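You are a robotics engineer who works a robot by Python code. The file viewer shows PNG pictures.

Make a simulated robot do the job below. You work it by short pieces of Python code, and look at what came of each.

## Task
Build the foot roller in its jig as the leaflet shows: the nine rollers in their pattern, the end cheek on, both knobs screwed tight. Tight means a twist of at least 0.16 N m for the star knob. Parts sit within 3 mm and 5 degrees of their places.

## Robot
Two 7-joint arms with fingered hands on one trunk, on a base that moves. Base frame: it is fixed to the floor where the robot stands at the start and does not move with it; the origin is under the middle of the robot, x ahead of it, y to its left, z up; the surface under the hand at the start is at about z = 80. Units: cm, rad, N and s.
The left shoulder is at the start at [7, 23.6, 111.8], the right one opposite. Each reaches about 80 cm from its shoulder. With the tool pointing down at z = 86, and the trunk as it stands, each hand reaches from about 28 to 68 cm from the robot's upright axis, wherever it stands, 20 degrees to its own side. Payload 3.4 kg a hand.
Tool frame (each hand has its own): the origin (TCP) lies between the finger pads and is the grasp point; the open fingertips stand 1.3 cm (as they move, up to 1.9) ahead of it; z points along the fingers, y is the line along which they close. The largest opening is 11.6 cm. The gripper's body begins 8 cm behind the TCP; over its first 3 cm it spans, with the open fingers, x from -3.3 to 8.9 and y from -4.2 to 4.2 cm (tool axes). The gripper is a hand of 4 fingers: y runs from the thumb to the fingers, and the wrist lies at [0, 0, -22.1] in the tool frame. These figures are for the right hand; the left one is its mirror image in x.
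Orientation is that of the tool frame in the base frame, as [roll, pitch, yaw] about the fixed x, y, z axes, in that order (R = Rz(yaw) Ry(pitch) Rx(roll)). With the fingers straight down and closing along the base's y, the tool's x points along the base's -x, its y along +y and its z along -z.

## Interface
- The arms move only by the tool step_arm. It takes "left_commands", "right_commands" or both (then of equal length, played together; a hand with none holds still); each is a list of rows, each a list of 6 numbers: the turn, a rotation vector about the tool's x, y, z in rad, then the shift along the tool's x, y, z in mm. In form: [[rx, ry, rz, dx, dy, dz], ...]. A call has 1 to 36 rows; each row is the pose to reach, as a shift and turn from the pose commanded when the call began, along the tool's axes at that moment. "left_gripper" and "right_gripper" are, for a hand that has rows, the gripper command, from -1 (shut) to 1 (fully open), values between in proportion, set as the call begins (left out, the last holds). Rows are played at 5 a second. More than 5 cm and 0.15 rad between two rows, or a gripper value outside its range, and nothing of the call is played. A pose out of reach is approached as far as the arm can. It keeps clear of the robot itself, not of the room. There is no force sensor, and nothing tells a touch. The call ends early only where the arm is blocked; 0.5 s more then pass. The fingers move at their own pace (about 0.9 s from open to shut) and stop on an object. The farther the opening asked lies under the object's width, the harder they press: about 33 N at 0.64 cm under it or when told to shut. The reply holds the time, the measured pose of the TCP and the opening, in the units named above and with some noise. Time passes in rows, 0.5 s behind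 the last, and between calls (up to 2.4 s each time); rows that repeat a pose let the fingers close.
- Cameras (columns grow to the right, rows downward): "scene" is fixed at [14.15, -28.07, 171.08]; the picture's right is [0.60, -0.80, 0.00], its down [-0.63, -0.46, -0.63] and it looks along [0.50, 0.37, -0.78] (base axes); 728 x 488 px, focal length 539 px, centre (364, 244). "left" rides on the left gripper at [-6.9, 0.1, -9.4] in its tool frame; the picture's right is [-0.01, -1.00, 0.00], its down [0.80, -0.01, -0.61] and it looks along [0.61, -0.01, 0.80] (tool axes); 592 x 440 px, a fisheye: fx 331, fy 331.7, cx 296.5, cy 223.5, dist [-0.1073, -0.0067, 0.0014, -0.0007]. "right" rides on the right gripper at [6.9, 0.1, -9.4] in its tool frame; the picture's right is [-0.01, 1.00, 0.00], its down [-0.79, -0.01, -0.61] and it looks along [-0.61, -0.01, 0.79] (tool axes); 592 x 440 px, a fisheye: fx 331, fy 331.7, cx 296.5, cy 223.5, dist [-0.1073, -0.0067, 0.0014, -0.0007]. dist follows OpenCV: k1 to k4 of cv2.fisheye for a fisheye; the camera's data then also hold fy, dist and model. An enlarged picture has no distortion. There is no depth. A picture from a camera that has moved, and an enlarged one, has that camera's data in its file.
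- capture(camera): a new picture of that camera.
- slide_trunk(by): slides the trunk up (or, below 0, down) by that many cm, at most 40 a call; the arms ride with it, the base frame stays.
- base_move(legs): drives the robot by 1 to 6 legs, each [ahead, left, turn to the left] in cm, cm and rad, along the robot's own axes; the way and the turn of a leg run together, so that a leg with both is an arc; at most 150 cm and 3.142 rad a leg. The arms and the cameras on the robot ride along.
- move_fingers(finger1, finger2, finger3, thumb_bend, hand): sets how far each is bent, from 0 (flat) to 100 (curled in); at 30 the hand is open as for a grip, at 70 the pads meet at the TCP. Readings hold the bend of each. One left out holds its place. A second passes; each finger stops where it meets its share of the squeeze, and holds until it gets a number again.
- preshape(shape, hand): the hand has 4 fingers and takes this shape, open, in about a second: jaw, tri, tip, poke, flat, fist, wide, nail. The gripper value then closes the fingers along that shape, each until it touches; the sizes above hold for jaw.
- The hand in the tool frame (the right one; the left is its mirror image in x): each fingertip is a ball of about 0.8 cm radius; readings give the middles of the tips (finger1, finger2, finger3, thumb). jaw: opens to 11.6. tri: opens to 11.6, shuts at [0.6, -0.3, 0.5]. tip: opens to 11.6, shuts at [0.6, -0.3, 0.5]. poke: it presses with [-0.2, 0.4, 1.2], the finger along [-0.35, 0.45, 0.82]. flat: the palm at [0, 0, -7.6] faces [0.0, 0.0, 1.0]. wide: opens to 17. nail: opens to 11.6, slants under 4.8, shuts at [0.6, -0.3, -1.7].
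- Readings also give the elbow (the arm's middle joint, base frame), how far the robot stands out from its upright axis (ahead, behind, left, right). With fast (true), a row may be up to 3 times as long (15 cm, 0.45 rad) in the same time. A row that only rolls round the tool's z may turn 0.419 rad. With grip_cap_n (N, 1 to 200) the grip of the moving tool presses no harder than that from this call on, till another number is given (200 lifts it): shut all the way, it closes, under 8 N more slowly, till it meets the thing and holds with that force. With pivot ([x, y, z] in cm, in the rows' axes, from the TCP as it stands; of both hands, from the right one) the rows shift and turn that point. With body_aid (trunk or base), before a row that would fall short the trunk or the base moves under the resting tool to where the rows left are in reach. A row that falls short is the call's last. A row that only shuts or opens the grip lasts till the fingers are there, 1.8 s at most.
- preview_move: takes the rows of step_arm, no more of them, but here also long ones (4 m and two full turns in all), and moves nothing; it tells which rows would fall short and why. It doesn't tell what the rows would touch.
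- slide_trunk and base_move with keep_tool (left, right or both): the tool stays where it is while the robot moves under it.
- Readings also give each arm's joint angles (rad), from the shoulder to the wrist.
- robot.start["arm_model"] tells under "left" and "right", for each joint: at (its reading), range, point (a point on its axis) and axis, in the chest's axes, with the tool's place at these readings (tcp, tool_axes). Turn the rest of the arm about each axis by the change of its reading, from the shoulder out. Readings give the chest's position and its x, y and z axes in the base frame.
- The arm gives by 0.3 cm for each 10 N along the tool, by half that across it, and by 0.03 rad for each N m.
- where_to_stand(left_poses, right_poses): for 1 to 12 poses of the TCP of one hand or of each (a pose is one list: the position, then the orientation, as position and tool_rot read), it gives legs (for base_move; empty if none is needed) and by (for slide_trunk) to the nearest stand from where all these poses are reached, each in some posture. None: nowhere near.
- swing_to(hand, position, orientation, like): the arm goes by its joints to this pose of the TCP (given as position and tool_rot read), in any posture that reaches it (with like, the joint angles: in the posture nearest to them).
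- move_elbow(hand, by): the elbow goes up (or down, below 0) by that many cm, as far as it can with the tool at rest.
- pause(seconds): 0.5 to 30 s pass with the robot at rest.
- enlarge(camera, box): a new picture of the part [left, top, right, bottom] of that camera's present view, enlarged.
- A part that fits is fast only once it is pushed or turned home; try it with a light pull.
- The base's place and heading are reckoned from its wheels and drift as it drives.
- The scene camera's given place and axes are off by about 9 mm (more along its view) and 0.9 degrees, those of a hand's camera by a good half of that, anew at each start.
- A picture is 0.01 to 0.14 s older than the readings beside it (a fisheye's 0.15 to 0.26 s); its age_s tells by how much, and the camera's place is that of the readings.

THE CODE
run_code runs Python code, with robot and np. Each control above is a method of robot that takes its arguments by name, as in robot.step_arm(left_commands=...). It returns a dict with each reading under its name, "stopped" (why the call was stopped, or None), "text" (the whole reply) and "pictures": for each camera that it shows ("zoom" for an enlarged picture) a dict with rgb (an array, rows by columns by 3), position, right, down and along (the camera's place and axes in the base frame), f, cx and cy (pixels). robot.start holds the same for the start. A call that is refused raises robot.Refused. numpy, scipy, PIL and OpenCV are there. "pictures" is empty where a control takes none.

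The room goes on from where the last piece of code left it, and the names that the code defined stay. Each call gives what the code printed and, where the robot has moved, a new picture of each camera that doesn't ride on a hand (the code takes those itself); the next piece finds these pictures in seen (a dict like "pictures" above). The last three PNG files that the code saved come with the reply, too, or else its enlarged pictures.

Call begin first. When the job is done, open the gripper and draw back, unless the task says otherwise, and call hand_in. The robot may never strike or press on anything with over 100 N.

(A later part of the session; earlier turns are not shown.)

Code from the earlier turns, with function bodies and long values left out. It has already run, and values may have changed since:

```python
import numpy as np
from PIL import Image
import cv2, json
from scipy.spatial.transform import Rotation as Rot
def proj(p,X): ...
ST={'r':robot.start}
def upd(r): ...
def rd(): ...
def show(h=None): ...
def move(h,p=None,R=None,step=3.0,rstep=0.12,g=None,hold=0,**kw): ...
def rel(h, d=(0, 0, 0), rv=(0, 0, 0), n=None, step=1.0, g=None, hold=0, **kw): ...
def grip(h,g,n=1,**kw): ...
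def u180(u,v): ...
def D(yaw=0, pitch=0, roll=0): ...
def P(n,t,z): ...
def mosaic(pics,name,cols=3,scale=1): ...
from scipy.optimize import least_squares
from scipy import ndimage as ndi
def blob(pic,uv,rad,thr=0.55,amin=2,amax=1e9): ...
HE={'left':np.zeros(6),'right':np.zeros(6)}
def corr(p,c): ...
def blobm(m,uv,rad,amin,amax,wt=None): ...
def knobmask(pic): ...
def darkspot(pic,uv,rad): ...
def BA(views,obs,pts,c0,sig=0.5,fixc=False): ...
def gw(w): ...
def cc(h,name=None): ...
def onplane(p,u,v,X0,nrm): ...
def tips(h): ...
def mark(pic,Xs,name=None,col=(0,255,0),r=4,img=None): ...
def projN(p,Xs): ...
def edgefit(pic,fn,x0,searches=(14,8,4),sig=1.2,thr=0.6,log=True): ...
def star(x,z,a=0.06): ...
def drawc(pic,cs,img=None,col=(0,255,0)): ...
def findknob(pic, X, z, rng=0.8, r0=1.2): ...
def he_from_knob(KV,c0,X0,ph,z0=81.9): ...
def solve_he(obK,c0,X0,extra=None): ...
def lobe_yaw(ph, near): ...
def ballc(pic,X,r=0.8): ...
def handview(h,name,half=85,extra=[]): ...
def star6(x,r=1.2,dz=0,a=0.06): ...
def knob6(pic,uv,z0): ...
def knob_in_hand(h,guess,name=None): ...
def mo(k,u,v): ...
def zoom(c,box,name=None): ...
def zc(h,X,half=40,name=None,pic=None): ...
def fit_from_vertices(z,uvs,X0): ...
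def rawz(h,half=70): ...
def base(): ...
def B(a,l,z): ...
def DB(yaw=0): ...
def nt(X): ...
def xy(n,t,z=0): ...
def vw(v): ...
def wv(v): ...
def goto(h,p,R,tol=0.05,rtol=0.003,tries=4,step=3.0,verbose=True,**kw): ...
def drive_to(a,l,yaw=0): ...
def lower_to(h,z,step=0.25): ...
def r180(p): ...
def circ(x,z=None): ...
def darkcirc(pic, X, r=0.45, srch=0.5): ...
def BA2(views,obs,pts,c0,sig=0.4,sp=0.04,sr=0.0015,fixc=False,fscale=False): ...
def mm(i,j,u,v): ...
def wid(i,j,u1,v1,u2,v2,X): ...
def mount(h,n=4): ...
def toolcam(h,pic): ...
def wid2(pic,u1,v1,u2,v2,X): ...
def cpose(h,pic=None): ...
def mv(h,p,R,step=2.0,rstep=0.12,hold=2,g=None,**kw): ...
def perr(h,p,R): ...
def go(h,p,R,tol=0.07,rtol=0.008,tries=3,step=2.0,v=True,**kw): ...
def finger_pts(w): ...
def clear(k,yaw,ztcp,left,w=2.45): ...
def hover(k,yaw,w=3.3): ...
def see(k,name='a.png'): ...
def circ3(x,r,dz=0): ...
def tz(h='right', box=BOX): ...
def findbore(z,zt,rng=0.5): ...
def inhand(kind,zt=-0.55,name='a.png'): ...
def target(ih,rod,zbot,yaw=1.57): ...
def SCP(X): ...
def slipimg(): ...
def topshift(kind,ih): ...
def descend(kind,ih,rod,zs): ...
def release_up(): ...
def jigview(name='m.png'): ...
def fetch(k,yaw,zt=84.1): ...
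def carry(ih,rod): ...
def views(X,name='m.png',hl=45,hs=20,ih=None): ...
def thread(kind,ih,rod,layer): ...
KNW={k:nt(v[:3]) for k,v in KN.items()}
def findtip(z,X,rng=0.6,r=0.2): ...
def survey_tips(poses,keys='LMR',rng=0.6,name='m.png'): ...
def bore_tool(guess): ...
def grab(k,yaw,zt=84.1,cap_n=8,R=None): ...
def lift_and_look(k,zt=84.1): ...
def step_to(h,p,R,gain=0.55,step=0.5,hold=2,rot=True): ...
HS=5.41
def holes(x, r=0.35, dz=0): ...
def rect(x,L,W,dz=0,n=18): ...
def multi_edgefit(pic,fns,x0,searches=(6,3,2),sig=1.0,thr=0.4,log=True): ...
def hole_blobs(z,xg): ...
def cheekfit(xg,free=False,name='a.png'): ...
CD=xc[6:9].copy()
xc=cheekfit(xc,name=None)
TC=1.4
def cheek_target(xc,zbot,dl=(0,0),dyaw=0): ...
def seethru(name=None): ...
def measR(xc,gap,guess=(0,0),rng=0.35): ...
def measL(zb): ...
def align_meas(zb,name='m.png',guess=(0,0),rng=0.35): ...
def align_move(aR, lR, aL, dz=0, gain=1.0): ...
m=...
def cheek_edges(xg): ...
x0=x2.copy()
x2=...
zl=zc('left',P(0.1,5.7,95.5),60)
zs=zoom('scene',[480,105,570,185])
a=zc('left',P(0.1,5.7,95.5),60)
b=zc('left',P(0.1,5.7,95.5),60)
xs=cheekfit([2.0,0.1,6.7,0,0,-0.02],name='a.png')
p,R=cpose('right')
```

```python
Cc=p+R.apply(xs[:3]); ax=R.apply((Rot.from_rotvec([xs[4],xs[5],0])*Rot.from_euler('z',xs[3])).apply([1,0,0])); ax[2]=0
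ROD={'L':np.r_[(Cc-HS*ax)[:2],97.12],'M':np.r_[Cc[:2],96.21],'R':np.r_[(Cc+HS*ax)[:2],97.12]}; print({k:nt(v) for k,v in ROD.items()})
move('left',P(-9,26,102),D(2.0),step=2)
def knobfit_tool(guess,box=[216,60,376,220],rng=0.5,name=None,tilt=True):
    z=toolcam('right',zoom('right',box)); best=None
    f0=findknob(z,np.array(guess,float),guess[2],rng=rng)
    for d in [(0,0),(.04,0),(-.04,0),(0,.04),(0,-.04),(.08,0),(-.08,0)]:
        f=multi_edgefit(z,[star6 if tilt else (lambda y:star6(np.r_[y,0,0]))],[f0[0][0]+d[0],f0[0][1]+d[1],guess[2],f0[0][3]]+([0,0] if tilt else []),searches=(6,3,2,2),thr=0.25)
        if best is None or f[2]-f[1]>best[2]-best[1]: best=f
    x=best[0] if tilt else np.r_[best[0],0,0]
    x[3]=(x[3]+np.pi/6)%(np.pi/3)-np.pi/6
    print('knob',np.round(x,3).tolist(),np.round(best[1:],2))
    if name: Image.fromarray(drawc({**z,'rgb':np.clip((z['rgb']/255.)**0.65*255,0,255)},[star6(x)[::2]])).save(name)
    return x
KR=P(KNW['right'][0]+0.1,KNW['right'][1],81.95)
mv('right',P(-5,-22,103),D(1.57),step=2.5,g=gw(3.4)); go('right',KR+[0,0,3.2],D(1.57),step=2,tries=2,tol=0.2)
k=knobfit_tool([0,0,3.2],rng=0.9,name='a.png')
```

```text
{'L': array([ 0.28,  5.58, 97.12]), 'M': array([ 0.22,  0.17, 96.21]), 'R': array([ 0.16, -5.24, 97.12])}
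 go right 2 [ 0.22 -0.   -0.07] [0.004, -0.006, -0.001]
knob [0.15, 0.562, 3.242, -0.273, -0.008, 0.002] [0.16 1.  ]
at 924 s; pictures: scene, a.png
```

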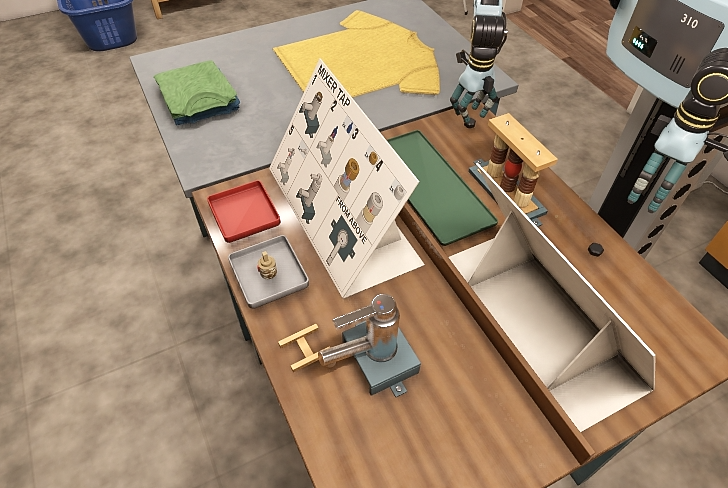

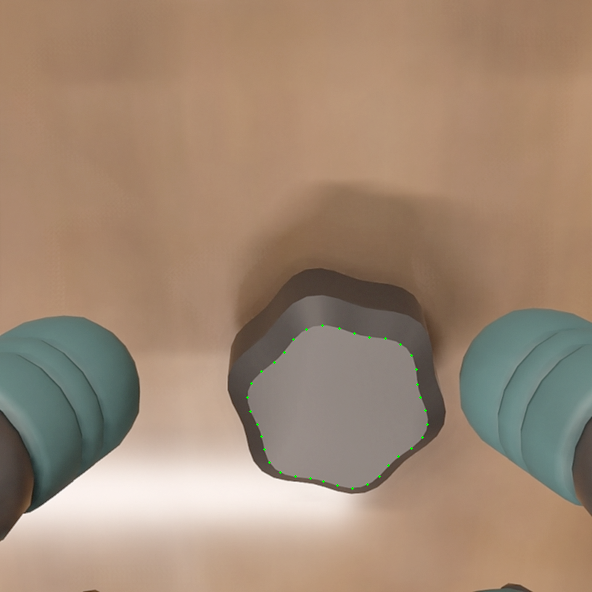

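```python
def tstep(d,rv=(0,0,0),n=2,hold=2,**kw):
    d=np.array(d,float)*10; rv=np.array(rv,float)
    rows=[[*map(float,rv*(i/n)),*map(float,d*(i/n))] for i in range(1,n+1)]; rows+=[rows[-1]]*hold
    return upd(robot.step_arm(right_commands=rows,**kw))
def pick_knob(k):
    tstep([k[0],k[1]-0.04,k[2]-1.8],n=3)
    k=knobfit_tool([0,0.04,1.8],box=[216,100,376,260],rng=0.3,tilt=False)
    tstep([k[0],k[1]-0.04,k[2]+0.22],n=4)
    k=knobfit_tool([0,0.04,-0.22],box=[226,135,366,275],rng=0.3,tilt=False)
    r=grip('right',-1,n=8,grip_cap_n=8); print(r['right_grip_width'],r['right_bend'],r['right_fingertips'])
    rel('right',[0,0,1.2],step=0.4,hold=2)
    return knobfit_tool([0,0.04,-0.3],box=[226,135,366,275],rng=0.3,name='a.png')
KH=pick_knob(k)
```

```text
knob [0.101, 0.206, 1.774, -0.274, 0.0, 0.0] [0.15 1.  ]
knob [-0.226, -0.064, -0.073, -0.272, 0.0, 0.0] [0.24 1.  ]
0.48 [70.0, 69.0, 70.0, 72.0] [[1.88, 0.89, 0.24], [-1.89, 1.03, 0.39], [-1.87, -0.81, 0.31], [1.97, -0.63, 0.41]]
knob [-0.072, 0.101, -0.205, -0.173, 0.023, 0.02] [0.23 0.99]
at 930 s; pictures: scene, a.png
```

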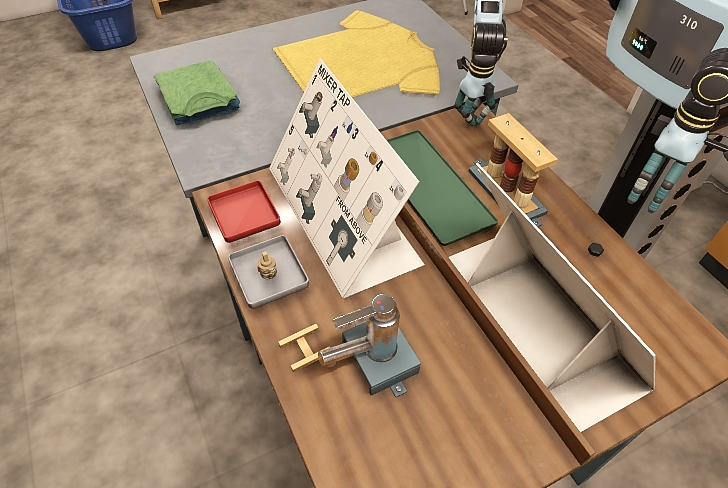

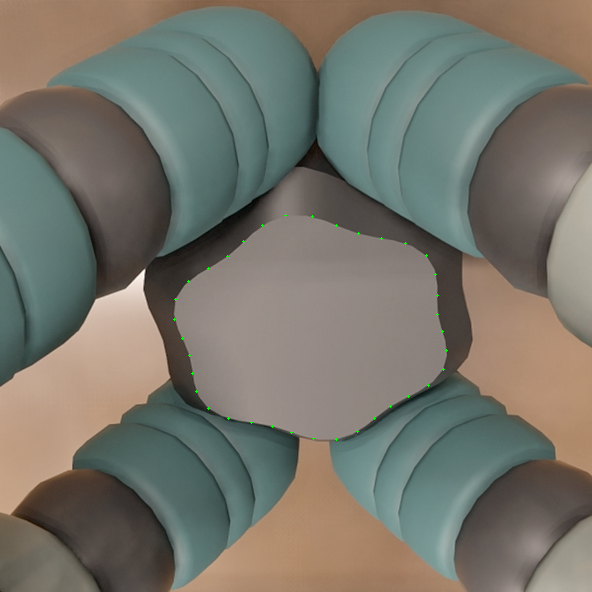

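```python
HK=2.05
def knob_target(kh,rod,zbot,yaw):
    T=Rot.from_rotvec([kh[4],kh[5],0]); R=D(yaw)*T.inv(); bot=kh[:3]+T.apply([0,0,HK])
    return np.r_[ROD[rod][:2],zbot]-R.apply(bot),R
p,_=cpose('right'); mv('right',np.r_[p[:2],104],None,step=2)
mv('right',P(-2,-8,104),D(3.14),step=2); mv('right',P(0,2,103),D(4.712),step=2)
KH=knobfit_tool(KH[:3],box=[226,135,366,275],rng=0.2)
go('right',*knob_target(KH,'L',97.8,4.712),step=1,tries=2,tol=0.1); show()
move('left',P(-11,21,96),D(2.3,0.15,-0.2),step=2); rd()
zr=toolcam('right',zoom('right',[126,0,466,340]))
zl=corr(zc('left',ROD['L']+[0,0,0.8],35),HE['left']); u,v=SCP(ROD['L']); zs=zoom('scene',[u-30,v-25,u+30,v+15])
mosaic([zr,r180(zl),zs],'m.png',3,0.8)
```

```text
knob [-0.056, 0.059, -0.144, -0.139, 0.012, 0.007] [0.19 0.96]
 go right 1 [ 0.01  0.05 -0.08] [-0.002, -0.007, -0.001]
left [ 90.1  -40.63 102.14] [-3.138, 0.0, 1.638] w 11.55 q [2.033, 1.304, -1.747, 2.372, -1.3, 1.67, 1.492] elb [97.24, -70.02, 120.44]
right [ 88.3  -18.23  99.59] [3.122, 0.008, -1.929] w 0.4 q [1.731, 0.176, -1.583, 1.576, -1.435, 1.59, -1.74] elb [106.68, 6.36, 120.71]
base [129.59, -29.55, 2.787] chest [129.37, -29.6, 116.53] t 940.7
at 942 s; pictures: scene, m.png
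```

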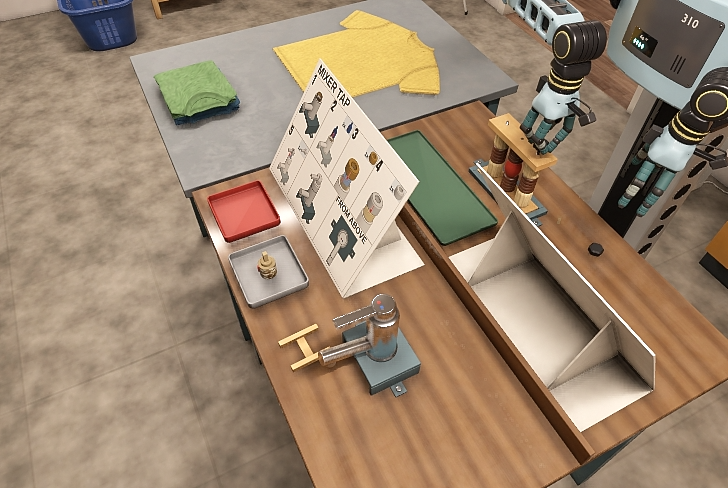

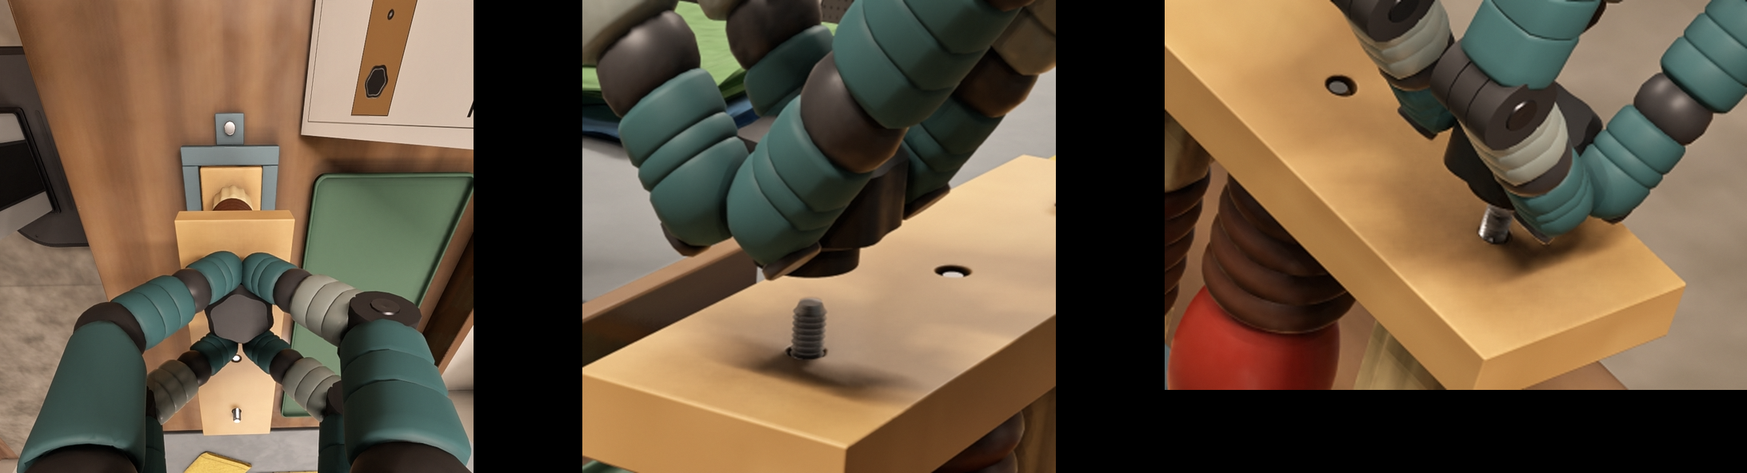

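```python
def cheek_in_tool(rod,name=None):
    raw=zoom('right',[126,0,466,340]); z=toolcam('right',raw); p,R=cpose('right',raw)
    c=R.inv().apply(np.r_[ROD['M'][:2],96.3]-p); a=R.inv().apply(ROD['L']-ROD['R']); n=R.inv().apply([0,0,-1])
    x=np.r_[c,np.arctan2(a[1],a[0]),-n[1],n[0]]
    im=z['rgb'].astype(float); wood=ndi.binary_opening((im[...,0]>130)&(im[...,0]-im[...,2]>50),iterations=1); fing=ndi.binary_dilation((im[...,0]-im[...,2]<32)&(im.sum(2)<520)&(im[...,0]<=im[...,1]+25),iterations=4)
    pts=np.vstack(rect(x,*CD[:2],n=60)); ins=np.vstack(rect(x,CD[0]-0.9,CD[1]-0.9,n=60))
    def vis(X,m):
        uv=projN(z,X); ok=(uv>12).all(1)&(uv<580).all(1); u=np.clip(uv,0,591).astype(int); return ok,m[u[:,1],u[:,0]]
    ok,wd=vis(ins,wood); ok2,wd2=vis(np.vstack(rect(x,CD[0]-0.4,CD[1]-0.4,n=60)),wood); use=(ok&ok2&wd&wd2).reshape(4,60)
    fns=[]
    for i in range(4):
        lab,n_=ndi.label(ndi.binary_erosion(use[i],border_value=1))
        for j in range(1,n_+1):
            idx=np.nonzero(lab==j)[0]
            if len(idx)>=3: fns.append(lambda y,i=i,idx=idx:rect(y,*CD[:2],n=60)[i][idx])
    f=multi_edgefit(z,fns,x,searches=(9,5,3,2),sig=0.8,log=False); x=f[0]
    Rm=Rot.from_rotvec([x[4],x[5],0])*Rot.from_euler('z',x[3]); tip=x[:3]+Rm.apply([HS*(1 if rod=='L' else -1),0,-0.82])
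    print('cheek',np.round(x,3).tolist(),np.round(f[1:],2),'tip by picture',tip,'by readings',R.inv().apply(ROD[rod]-p))
    if name: Image.fromarray(drawc(z,[fn(x) for fn in fns])).save(name)
    return tip,x
def knob_offset(rod,name=None):
    global KH
    KH=knobfit_tool(KH[:3],box=[226,135,366,275],rng=0.15); tip,x=cheek_in_tool(rod,name)
    bot=KH[:3]+Rot.from_rotvec([KH[4],KH[5],0]).apply([0,0,HK]); n=Rot.from_rotvec([x[4],x[5],0]).apply([0,0,1]); d=tip-bot; gap=d@n; d=d-gap*n
    print('offset',d,'gap %.2f'%gap,'rel tilt',np.round(KH[4:]-x[4:],3).tolist()); return d,gap,n
d,gap,n=knob_offset('L','a.png')
```

```text
knob [-0.053, 0.057, -0.138, -0.134, 0.011, 0.005] [0.21 0.96]
cheek [-5.463, -0.168, 3.356, 0.006, 0.018, 0.004] [0.24 1.  ] tip by picture [-0.06 -0.12  2.52] by readings [-0.08  0.    2.51]
offset [-0.02 -0.14 -0.  ] gap 0.61 rel tilt [-0.007, 0.001]
at 942 s; pictures: a.png
```

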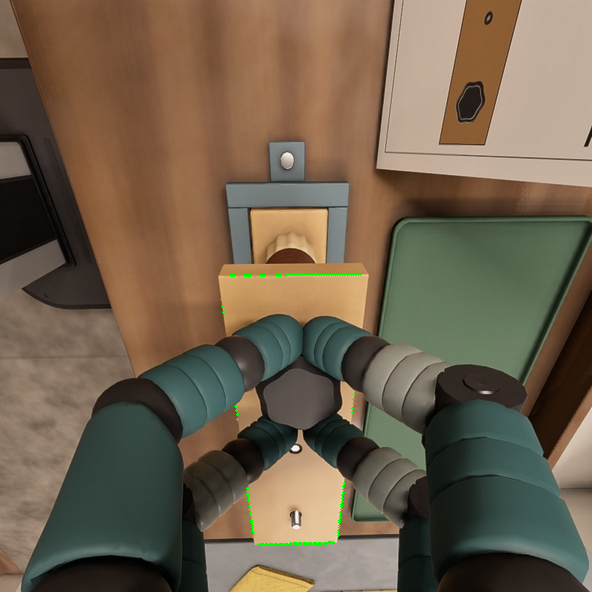

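```python
tstep(d*0.9+n*(gap-0.25)); d,gap,n=knob_offset('L')
for i in range(3):
    if np.linalg.norm(d)<0.06: break
    tstep(d*0.7); d,gap,n=knob_offset('L')
def sideview(rod,name='m.png',hl=24):
    zl=corr(zc('left',ROD[rod]+[0,0,0.6],hl),HE['left']); zl['rgb']=np.clip((zl['rgb']/255.)**0.7*255,0,255); u,v=SCP(ROD[rod]); zs=zoom('scene',[u-20,v-16,u+20,v+11])
    mosaic([r180(zl),{'rgb':zs['rgb'][:,68:660]}],name,2,0.8); return zl
zl=sideview('L')
```

```text
knob [-0.055, 0.057, -0.135, -0.134, 0.01, 0.005] [0.23 0.96]
cheek [-5.456, -0.071, 3.117, 0.008, 0.017, 0.0] [0.25 0.99] tip by picture [-0.05 -0.01  2.3 ] by readings [0.01 0.21 2.09]
offset [-0.   -0.04 -0.  ] gap 0.38 rel tilt [-0.007, 0.005]
at 943 s; pictures: scene, m.png
```

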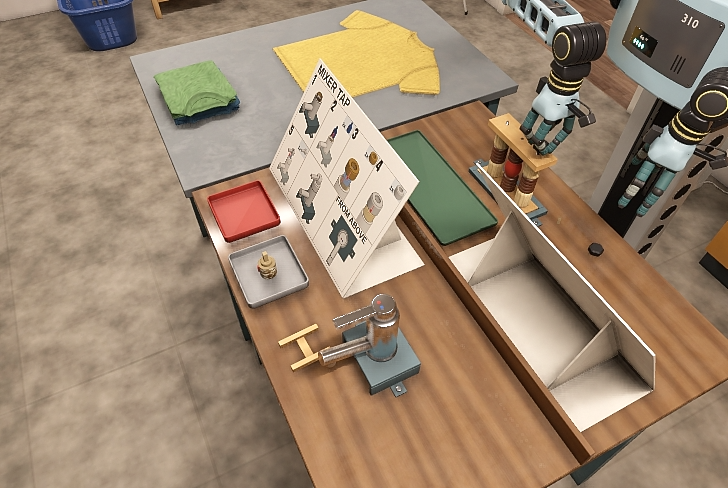

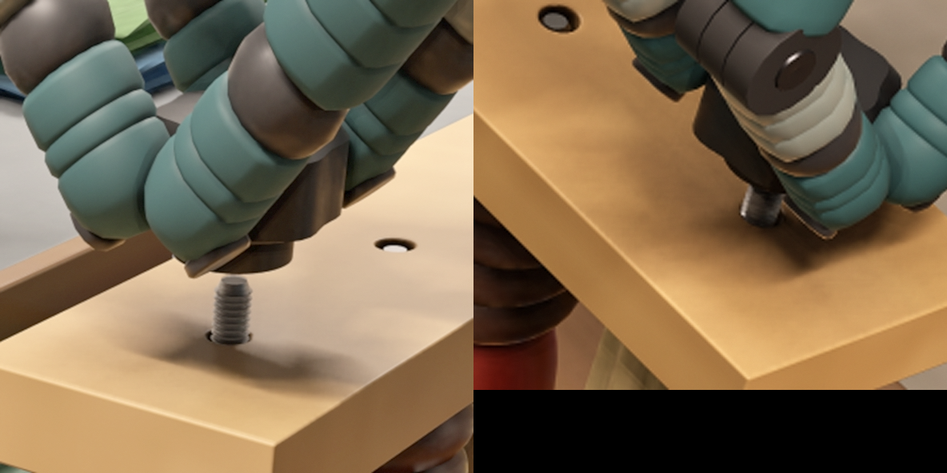

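```python
def spin(ang,dz=0,c=None,axis=None,per=0.14,hold=2,**kw):
    # turn about the knob's axis (through c, tool frame), clockwise from above for ang>0, sinking dz
    c=np.array(c if c is not None else [0,0,0],float); axis=np.array(axis if axis is not None else [0,0,1.],float)
    n=int(np.ceil(abs(ang)/per)); rows=[]
    for i in range(1,n+1):
        rv=axis*ang*i/n; t=c-Rot.from_rotvec(rv).apply(c)+axis*dz*i/n; rows.append([*map(float,rv),*map(float,t*10)])
    return upd(robot.step_arm(right_commands=rows+[rows[-1]]*hold,**kw))
spin(0.80,c=KH[:3],axis=n)
d,gap,n=knob_offset('L','a.png')
zl=corr(zc('left',ROD['L']+[0,0,0.6],24),HE['left']); u,v=proj(zl,ROD['L']+[0,0,0.3])
def crop(z,X,half=120,name='b.png',gam=0.6):
    u,v=proj(z,X); u=int(np.clip(u,half,591-half)); v=int(np.clip(v,half,591-half))
    im=np.clip((z['rgb'][v-half:v+half,u-half:u+half]/255.)**gam*255,0,255).astype(np.uint8)[::-1,::-1]
    im=cv2.resize(im,None,fx=3,fy=3,interpolation=cv2.INTER_CUBIC)
    if name: Image.fromarray(im).save(name)
    return {'rgb':im}
crop(zl,ROD['L']+[0,0,0.4]); print(zl['f']/np.linalg.norm(ROD['L']-zl['position'])*3,'px/cm',vw(-zl['right']))
```

```text
knob [-0.062, 0.055, -0.117, -0.131, 0.011, 0.004] [0.22 0.97]
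numpy/_core/fromnumeric.py:3860: RuntimeWarning: Mean of empty slice.
  return _methods._mean(a, axis=axis, dtype=dtype,
numpy/_core/_methods.py:144: RuntimeWarning: invalid value encountered in scalar divide
  ret = ret.dtype.type(ret / rcount)
cheek [2.83, 7.867, -10.519, -1.694, -0.867, 2.47] [nan  0.] tip by picture [ 6.01  3.85 -8.61] by readings [0.02 0.17 1.99]
offset [0.11 1.73 0.39] gap 12.62 rel tilt [0.878, -2.467]
222.39222751745666 px/cm [-0.81 -0.58  0.  ]
at 945 s; pictures: scene, a.png, b.png
```

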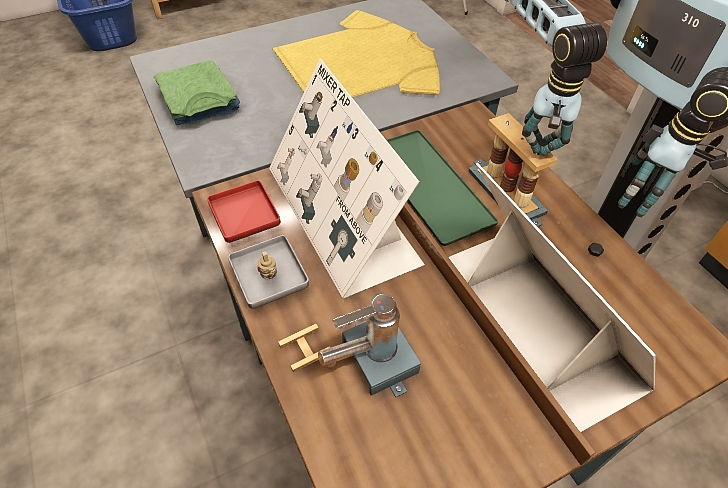

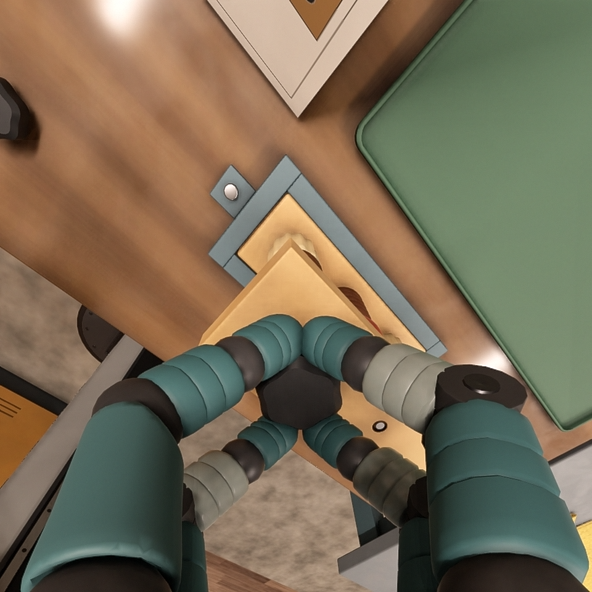

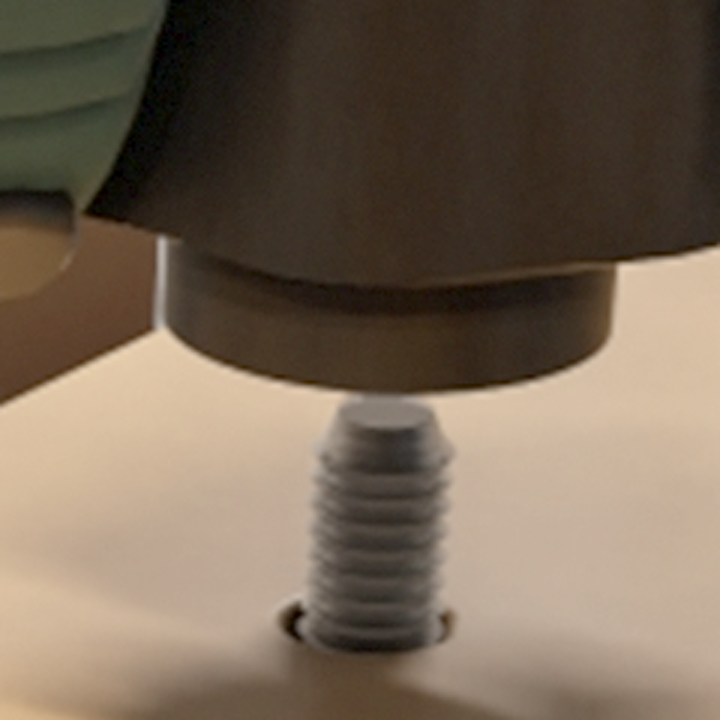

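```python
def edgefit_prior(pic,fns,x0,sig0,searches=(9,5,3,2),sig=0.8,thr=0.6):
    im=cv2.GaussianBlur(pic['rgb'].astype(np.float32)*0.5,(0,0),sig); x=np.array(x0,float)
    for S in searches:
        E=[];N=[];OK=[]
        for fn in fns:
            uv=projN(pic,fn(x)); tg=np.gradient(uv,axis=0); tg/=np.linalg.norm(tg,axis=1)[:,None]; nr=np.c_[tg[:,1],-tg[:,0]]
            s=np.arange(-S-1,S+1.01,0.25); Q=uv[:,None,:]+s[None,:,None]*nr[:,None,:]
            v=np.stack([ndi.map_coordinates(im[...,c],[Q[...,1],Q[...,0]],order=1,mode='nearest') for c in range(3)],-1)
            g=np.linalg.norm(v[:,4:]-v[:,:-4],axis=2); ss=s[2:-2]
            k=(np.minimum(g,8)*np.exp(-0.5*(ss/S)**2)+0.02*g).argmax(1)
            for it in range(6):
                k=np.clip(k,1,len(ss)-2); i_=np.arange(len(k)); k=k+np.stack([g[i_,k-1],g[i_,k],g[i_,k+1]]).argmax(0)-1
            gm=g[np.arange(len(k)),k]
            OK.append((gm>thr)&(k>0)&(k<len(ss)-1)); E.append(uv+ss[k][:,None]*nr); N.append(nr)
        E=np.vstack(E);N=np.vstack(N);ok=np.concatenate(OK)
        f=lambda y:np.r_[((projN(pic,np.vstack([fn(y) for fn in fns]))-E)*N).sum(1)[ok],(y-x0)/sig0]
        sol=least_squares(f,x,loss='cauchy',f_scale=max(1,S/4)); x=sol.x
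    e=np.abs(sol.fun[:-len(x)]); return x,float(np.median(e)),float((e<1).sum()/len(E))
def cheek_in_tool(rod,name=None):
    raw=zoom('right',[126,0,466,340]); z=toolcam('right',raw); p,R=cpose('right',raw)
    c=R.inv().apply(np.r_[ROD['M'][:2],96.3]-p); a=R.inv().apply(ROD['L']-ROD['R']); n=R.inv().apply([0,0,-1])
    x=np.r_[c,np.arctan2(a[1],a[0]),-n[1],n[0]]
    im=z['rgb'].astype(float); wood=ndi.binary_erosion((im[...,0]>120)&(im[...,0]-im[...,2]>55),iterations=2)
    def vis(X):
        uv=projN(z,X); ok=(uv>12).all(1)&(uv<580).all(1); u=np.clip(uv,0,591).astype(int); return ok&wood[u[:,1],u[:,0]]
    use=(vis(np.vstack(rect(x,CD[0]-1.0,CD[1]-1.0,n=60)))&vis(np.vstack(rect(x,CD[0]-0.5,CD[1]-0.5,n=60)))).reshape(4,60)
    fns=[]
    for i in range(4):
        lab,n_=ndi.label(use[i])
        for j in range(1,n_+1):
            idx=np.nonzero(lab==j)[0]
            if len(idx)>=3: fns.append(lambda y,i=i,idx=idx:rect(y,*CD[:2],n=60)[i][idx])
    if vis(holes(x,0.7)[1]).mean()>0.9: fns.append(lambda y:holes(y,CD[2])[1][::3])
    f=edgefit_prior(z,fns,x,np.array([.2,.2,.1,.008,.005,.005])); x=f[0]
    Rm=Rot.from_rotvec([x[4],x[5],0])*Rot.from_euler('z',x[3]); tip=x[:3]+Rm.apply([HS*(1 if rod=='L' else -1),0,-0.82])
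    print('cheek',np.round(x,3).tolist(),np.round(f[1:],2),'tip by picture',tip,'by readings',R.inv().apply(ROD[rod]-p))
    if name: Image.fromarray(drawc(z,[fn(x) for fn in fns])).save(name)
    return tip,x
d,gap,n=knob_offset('L','a.png')
```

```text
knob [-0.06, 0.054, -0.122, -0.131, 0.01, 0.003] [0.22 0.93]
cheek [-3.856, 3.861, 2.911, -0.776, 0.019, 0.007] [0.02 1.  ] tip by picture [-0.    0.09  1.99] by readings [0.02 0.17 1.99]
offset [0.05 0.06 0.  ] gap 0.06 rel tilt [-0.009, -0.004]
at 945 s; pictures: a.png
```

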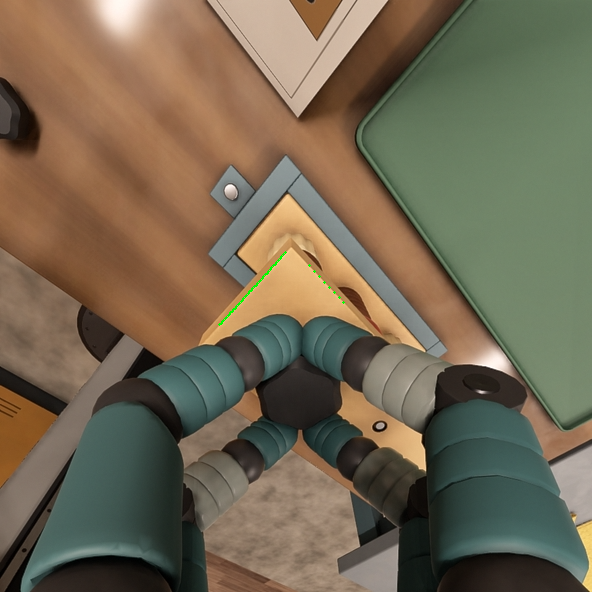

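```python
def side(rod,name=None,dz=0.3,half=120):
    zl=corr(zc('left',ROD[rod]+[0,0,0.6],24),HE['left']); return crop(zl,ROD[rod]+[0,0,dz],half,name)
n=np.array([0.003,-0.015,1.0]); ims=[]
tstep([0.02,0.04,0]+n*0.35); ims.append(side('L')); k1=knobfit_tool(KH[:3],box=[226,135,366,275],rng=0.15)
tstep(n*0.3); ims.append(side('L')); k1=knobfit_tool(KH[:3],box=[226,135,366,275],rng=0.15)
mosaic(ims,'m.png',2,0.7)
```

```text
knob [-0.057, 0.055, -0.124, -0.131, 0.01, 0.004] [0.26 0.97]
knob [-0.063, 0.059, -0.122, -0.129, 0.003, 0.0] [0.21 0.99]
at 947 s; pictures: scene, m.png
```

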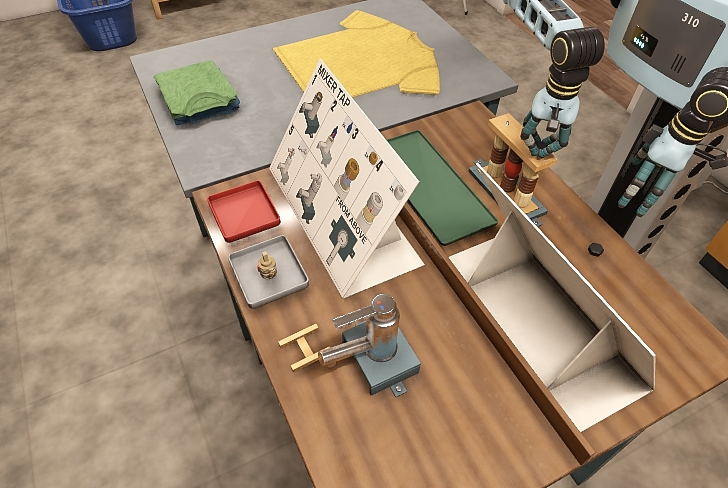

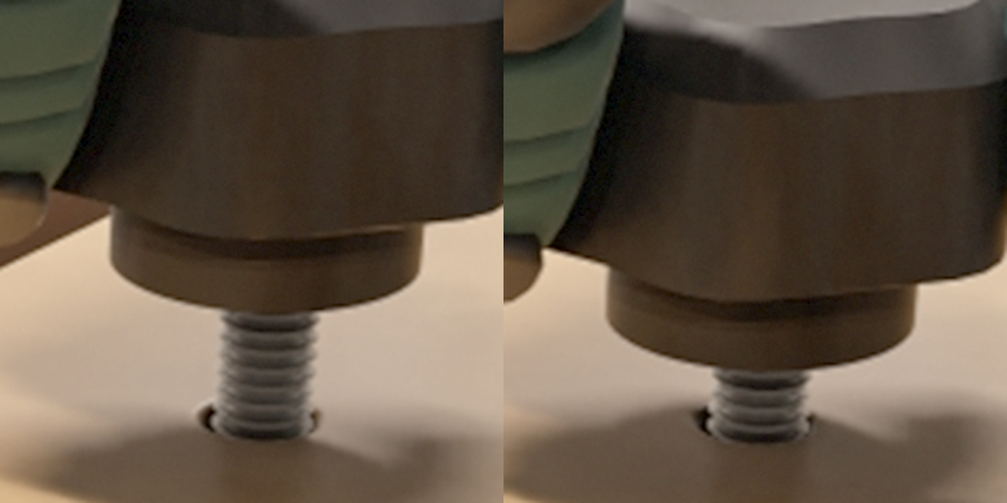

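```python
ims=[]
tstep(n*0.15); ims.append(side('L')); k1=knobfit_tool(KH[:3],box=[226,135,366,275],rng=0.15); print(cpose('right')[0][2])
if k1[2]>KH[2]-0.03:
    tstep(n*0.12); ims.append(side('L')); k1=knobfit_tool(KH[:3],box=[226,135,366,275],rng=0.15); print(cpose('right')[0][2])
mosaic(ims,'m.png',2,0.7)
```

```text
knob [-0.064, 0.077, -0.137, -0.127, 0.016, -0.0] [0.25 0.96]
98.4987194821708
knob [-0.068, 0.07, -0.14, -0.128, 0.018, -0.001] [0.23 0.97]
98.4880338356816
at 949 s; pictures: scene, m.png
```

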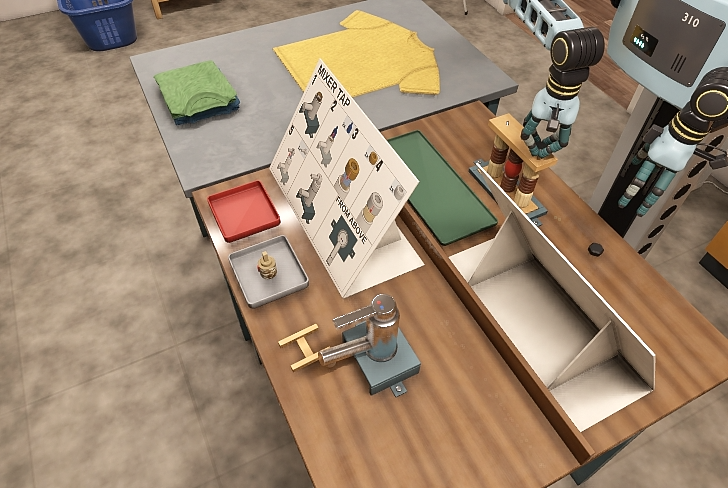

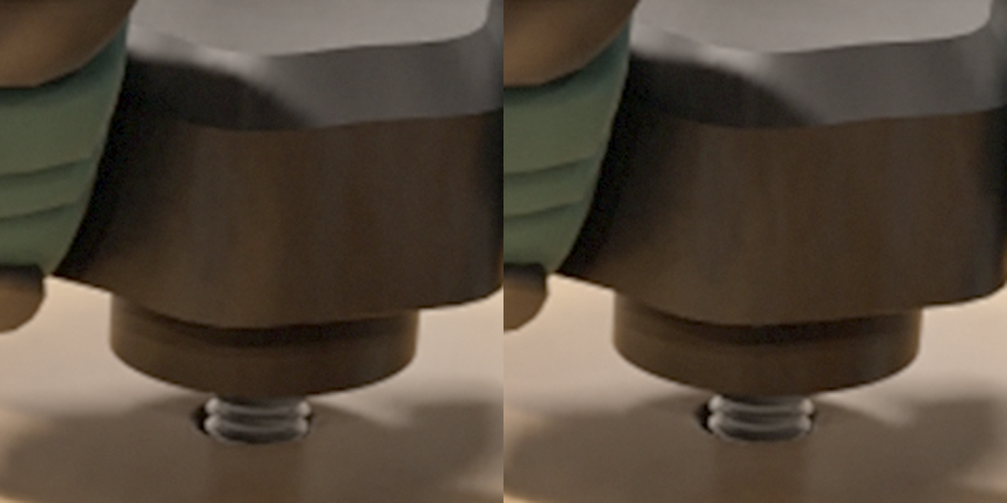

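```python
KH=k1.copy(); print(ST['r']['right_joint angles'])
r=spin(np.pi,dz=0.05,c=KH[:3]+n*1.0,axis=n/np.linalg.norm(n)); print(r['right_joint angles'],r['right_fingertips'])
k1=knobfit_tool(KH[:3],box=[226,135,366,275],rng=0.2); p,R=cpose('right'); print(nt(p+R.apply(k1[:3])))
mosaic([ims[-1],side('L')],'m.png',2,0.7)
```

```text
[1.747, 0.162, -1.639, 1.562, -1.408, 1.55, -0.955]
[1.894, 0.164, -1.805, 1.574, -1.241, 1.395, 2.143] [[1.89, 0.8, 0.23], [-1.92, 0.93, 0.31], [-1.91, -0.88, 0.3], [1.9, -0.68, 0.28]]
knob [-0.041, 0.076, -0.157, -0.16, 0.008, -0.007] [0.22 0.99]
[ 0.23  5.54 98.61]
at 954 s; pictures: scene, m.png
```

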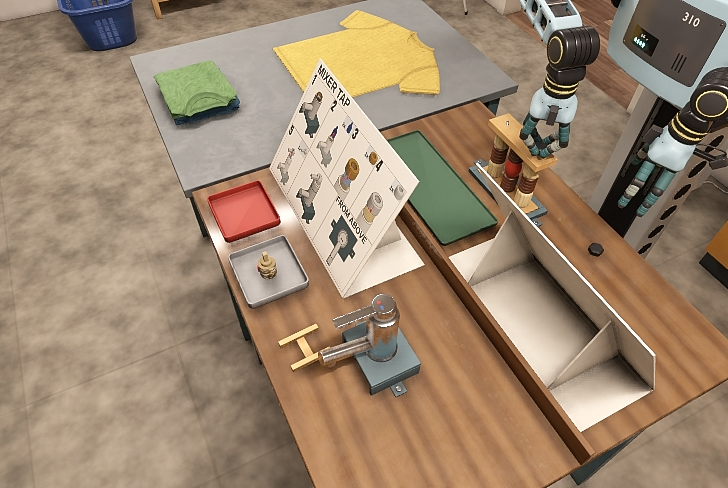

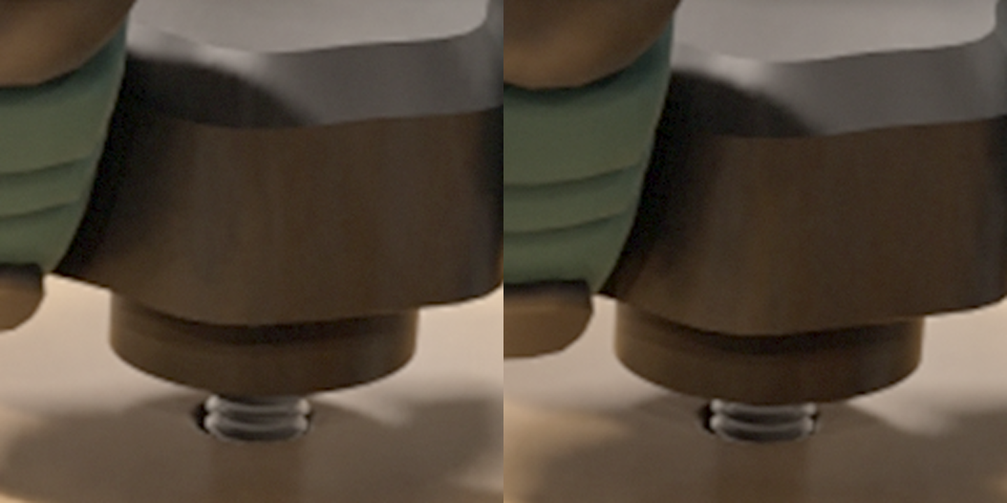

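```python
KB=[226,135,366,275]
r=spin(0.55,dz=0.0,c=k1[:3]+n*1.0,axis=n/np.linalg.norm(n)); print(r['right_joint angles'])
def level():
    p,R=cpose('right'); zt=R.inv().apply([0,0,-1]); return np.array([-zt[1],zt[0],0])
def rewind(ang=5*np.pi/3):
    grip('right',gw(1.8),n=2); grip('right',gw(3.0),n=2)
    k=int(np.ceil(ang/0.3)); r=upd(robot.step_arm(right_commands=[[0,0,-ang*i/k,0,0,0] for i in range(1,k+1)]+[[0,0,-ang,0,0,0]]*2))
    print('rewound',r['right_joint angles'])
def centre(target=(-0.02,0.05,-0.2),tol=0.07,guess=None,name=None):
    k=knobfit_tool(guess if guess is not None else target,box=KB,rng=0.45,name=name)
    for i in range(3):
        d=k[:3]-np.array(target)
        if np.linalg.norm(d[:2])<tol and abs(d[2])<0.1 and np.hypot(k[4],k[5])<0.012: break
        if np.linalg.norm(d)>0.8 or np.hypot(k[4],k[5])>0.05: print('odd fit'); return None
        tstep(d*0.8,rv=[k[4]*0.7,k[5]*0.7,0]); k=knobfit_tool(target,box=KB,rng=0.3,name=name)
    return k
rewind(); k=centre(name='a.png'); mosaic([side('L')],'m.png',1,0.7)
```

```text
[1.958, 0.152, -1.869, 1.588, -1.185, 1.335, 2.686]
rewound [1.698, 0.192, -1.59, 1.588, -1.452, 1.564, -2.491]
knob [-0.011, 0.096, -0.422, -0.164, -0.005, -0.022] [0.3  0.88]
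knob [-0.038, 0.08, -0.273, -0.163, -0.001, -0.008] [0.25 0.85]
at 963 s; pictures: scene, a.png, m.png
```

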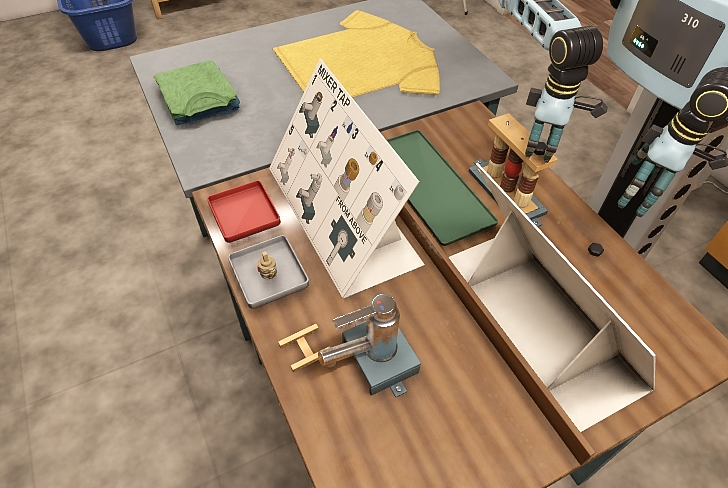

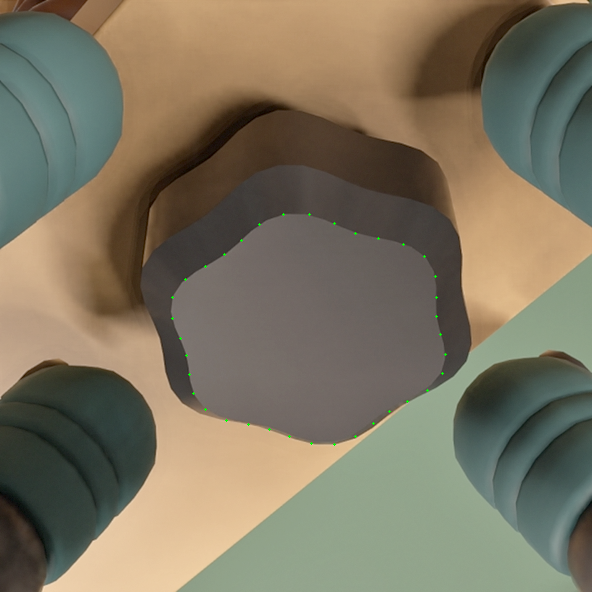

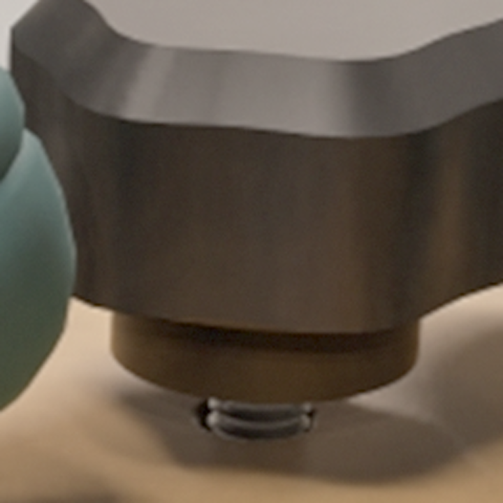

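```python
def stroke(k,rod,ang=5*np.pi/3,capn=8,push=0.03):
    r=grip('right',-1,n=5,grip_cap_n=capn)
    k0=knobfit_tool(k[:3],box=KB,rng=0.2); ax=Rot.from_rotvec([k0[4],k0[5],0]).apply([0,0,1.]); ax=np.array([0,0,1.])+0.5*(ax-[0,0,1.]); ax/=np.linalg.norm(ax)
    r=spin(ang,dz=0.1*ang/(2*np.pi)+push,c=np.r_[k0[0]*0.5,k0[1],0.4],axis=ax,per=0.1456,hold=0); rd()
    k1=knobfit_tool(k0[:3],box=KB,rng=0.25); p,R=cpose('right')
    print('STROKE phase',round(k[3],3),'->',round(k0[3],3),'->',round(k1[3],3),'top z %.2f'%(p+R.apply(k1[:3]))[2],'q7',ST['r']['right_joint angles'][6],'stopped',r['stopped'])
    return k0,k1
ims=[]
for i in range(3):
    k0,k1=stroke(k,'L'); rewind(); k=centre(); ims.append(side('L'))
    if k is None or abs(k1[3]-k0[3])>0.15: break
mosaic(ims,'m.png',3,0.55)
```

```text
knob [0.063, 0.029, -0.304, -0.164, 0.011, 0.002] [0.21 0.99]
knob [0.037, -0.065, -0.252, -0.255, -0.014, -0.001] [0.21 1.  ]
STROKE phase -0.163 -> -0.164 -> -0.255 top z 98.56 q7 2.697 stopped None
rewound [1.689, 0.188, -1.581, 1.587, -1.461, 1.576, -2.487]
knob [0.177, 0.063, -0.151, -0.263, 0.013, -0.011] [0.28 0.88]
knob [0.058, -0.024, -0.199, -0.26, 0.0, -0.0] [0.25 0.92]
knob [-0.065, 0.087, -0.177, -0.262, -0.002, 0.002] [0.22 0.94]
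knob [-0.102, 0.006, -0.33, -0.263, -0.007, 0.004] [0.21 0.99]
knob [-0.084, -0.047, -0.398, -0.365, -0.021, -0.016] [0.21 0.99]
STROKE phase -0.262 -> -0.263 -> -0.365 top z 98.60 q7 2.702 stopped None
rewound [1.688, 0.183, -1.581, 1.593, -1.475, 1.585, -2.475]
knob [0.104, 0.082, -0.193, -0.35, 0.007, 0.007] [0.2  0.96]
knob [-0.076, 0.16, -0.211, -0.339, -0.0, 0.001] [0.22 0.96]
knob [-0.09, 0.021, -0.243, -0.342, -0.004, 0.002] [0.2  0.96]
knob [0.009, -0.001, -0.192, -0.342, -0.001, 0.001] [0.19 0.94]
knob [0.0, -0.043, -0.279, -0.368, -0.003, 0.004] [0.23 1.  ]
knob [-0.015, -0.042, -0.324, -0.377, -0.014, -0.003] [0.23 1.  ]
STROKE phase -0.342 -> -0.368 -> -0.377 top z 98.28 q7 2.695 stopped None
rewound [1.686, 0.183, -1.592, 1.587, -1.464, 1.567, -2.489]
knob [-0.078, 0.065, -0.288, -0.341, 0.004, -0.006] [0.22 0.97]
at 1021 s; pictures: scene, m.png
```

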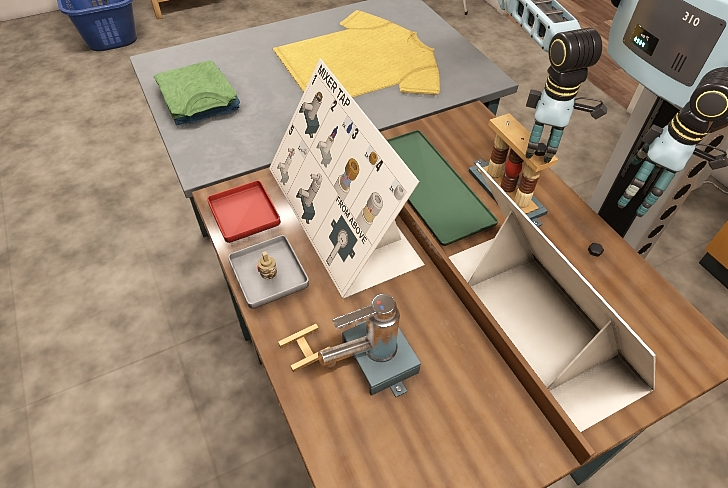

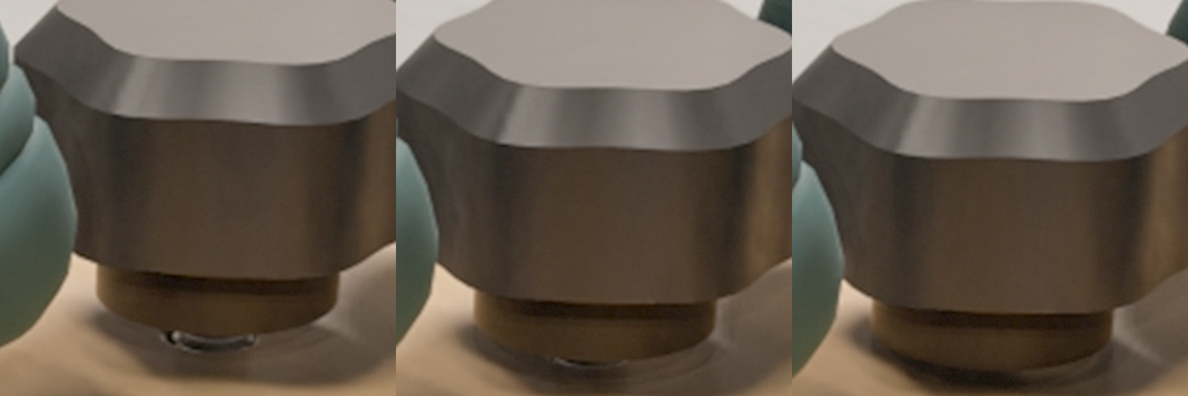

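```python
import io,contextlib
def quiet(f,*a,**k):
    with contextlib.redirect_stdout(io.StringIO()): return f(*a,**k)
def wrap6(a): return (a+np.pi/6)%(np.pi/3)-np.pi/6
def stroke_seg(k,nseg=8,capn=8,lim=0.16):
    r=grip('right',-1,n=5,grip_cap_n=capn); kp=quiet(knobfit_tool,k[:3],box=KB,rng=0.2); seg=5*np.pi/3/8; log=[]
    for i in range(nseg):
        r=spin(seg,dz=0.1*seg/(2*np.pi),c=[0,0.02,0.4],per=0.14,hold=1)
        kn=quiet(knobfit_tool,kp[:3],box=KB,rng=0.2); s=wrap6(kn[3]-kp[3]); log.append(round(float(s),3)); kp=kn
        if abs(s)>lim or r['stopped']: print('slip',log,'knob',np.round(kn,2),'q7',r['right_joint angles'][6],r['right_fingertips']); return True,(i+1)*seg
    print('free',log,'knob',np.round(kn,2)); return False,nseg*seg
ims=[]
for i in range(4):
    seated,turned=stroke_seg(k)
    if seated: break
    rewind(); k=quiet(centre); ims.append(side('L'))
    if k is None: break
ims.append(side('L')); mosaic(ims[-3:],'m.png',3,0.55)
```

```text
free [-0.025, -0.011, -0.01, -0.007, -0.004, 0.004, -0.014, 0.002] knob [-0.01  0.07 -0.4  -0.42 -0.01 -0.01]
rewound [1.682, 0.185, -1.592, 1.592, -1.471, 1.569, -2.48]
free [0.002, -0.007, -0.004, -0.008, -0.025, -0.093, -0.1, -0.061] knob [-0.03  0.   -0.47  0.41 -0.01  0.  ]
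rewound [1.674, 0.183, -1.578, 1.588, -1.478, 1.58, -2.478]
slip [-0.517] knob [-0.04 -0.21 -0.41 -0.09 -0.01  0.01] q7 -1.848 [[1.88, 0.31, 0.29], [-1.82, 0.93, 0.39], [-1.85, -0.17, 0.11], [1.91, -0.9, 0.27]]
at 1073 s; pictures: scene, m.png
```

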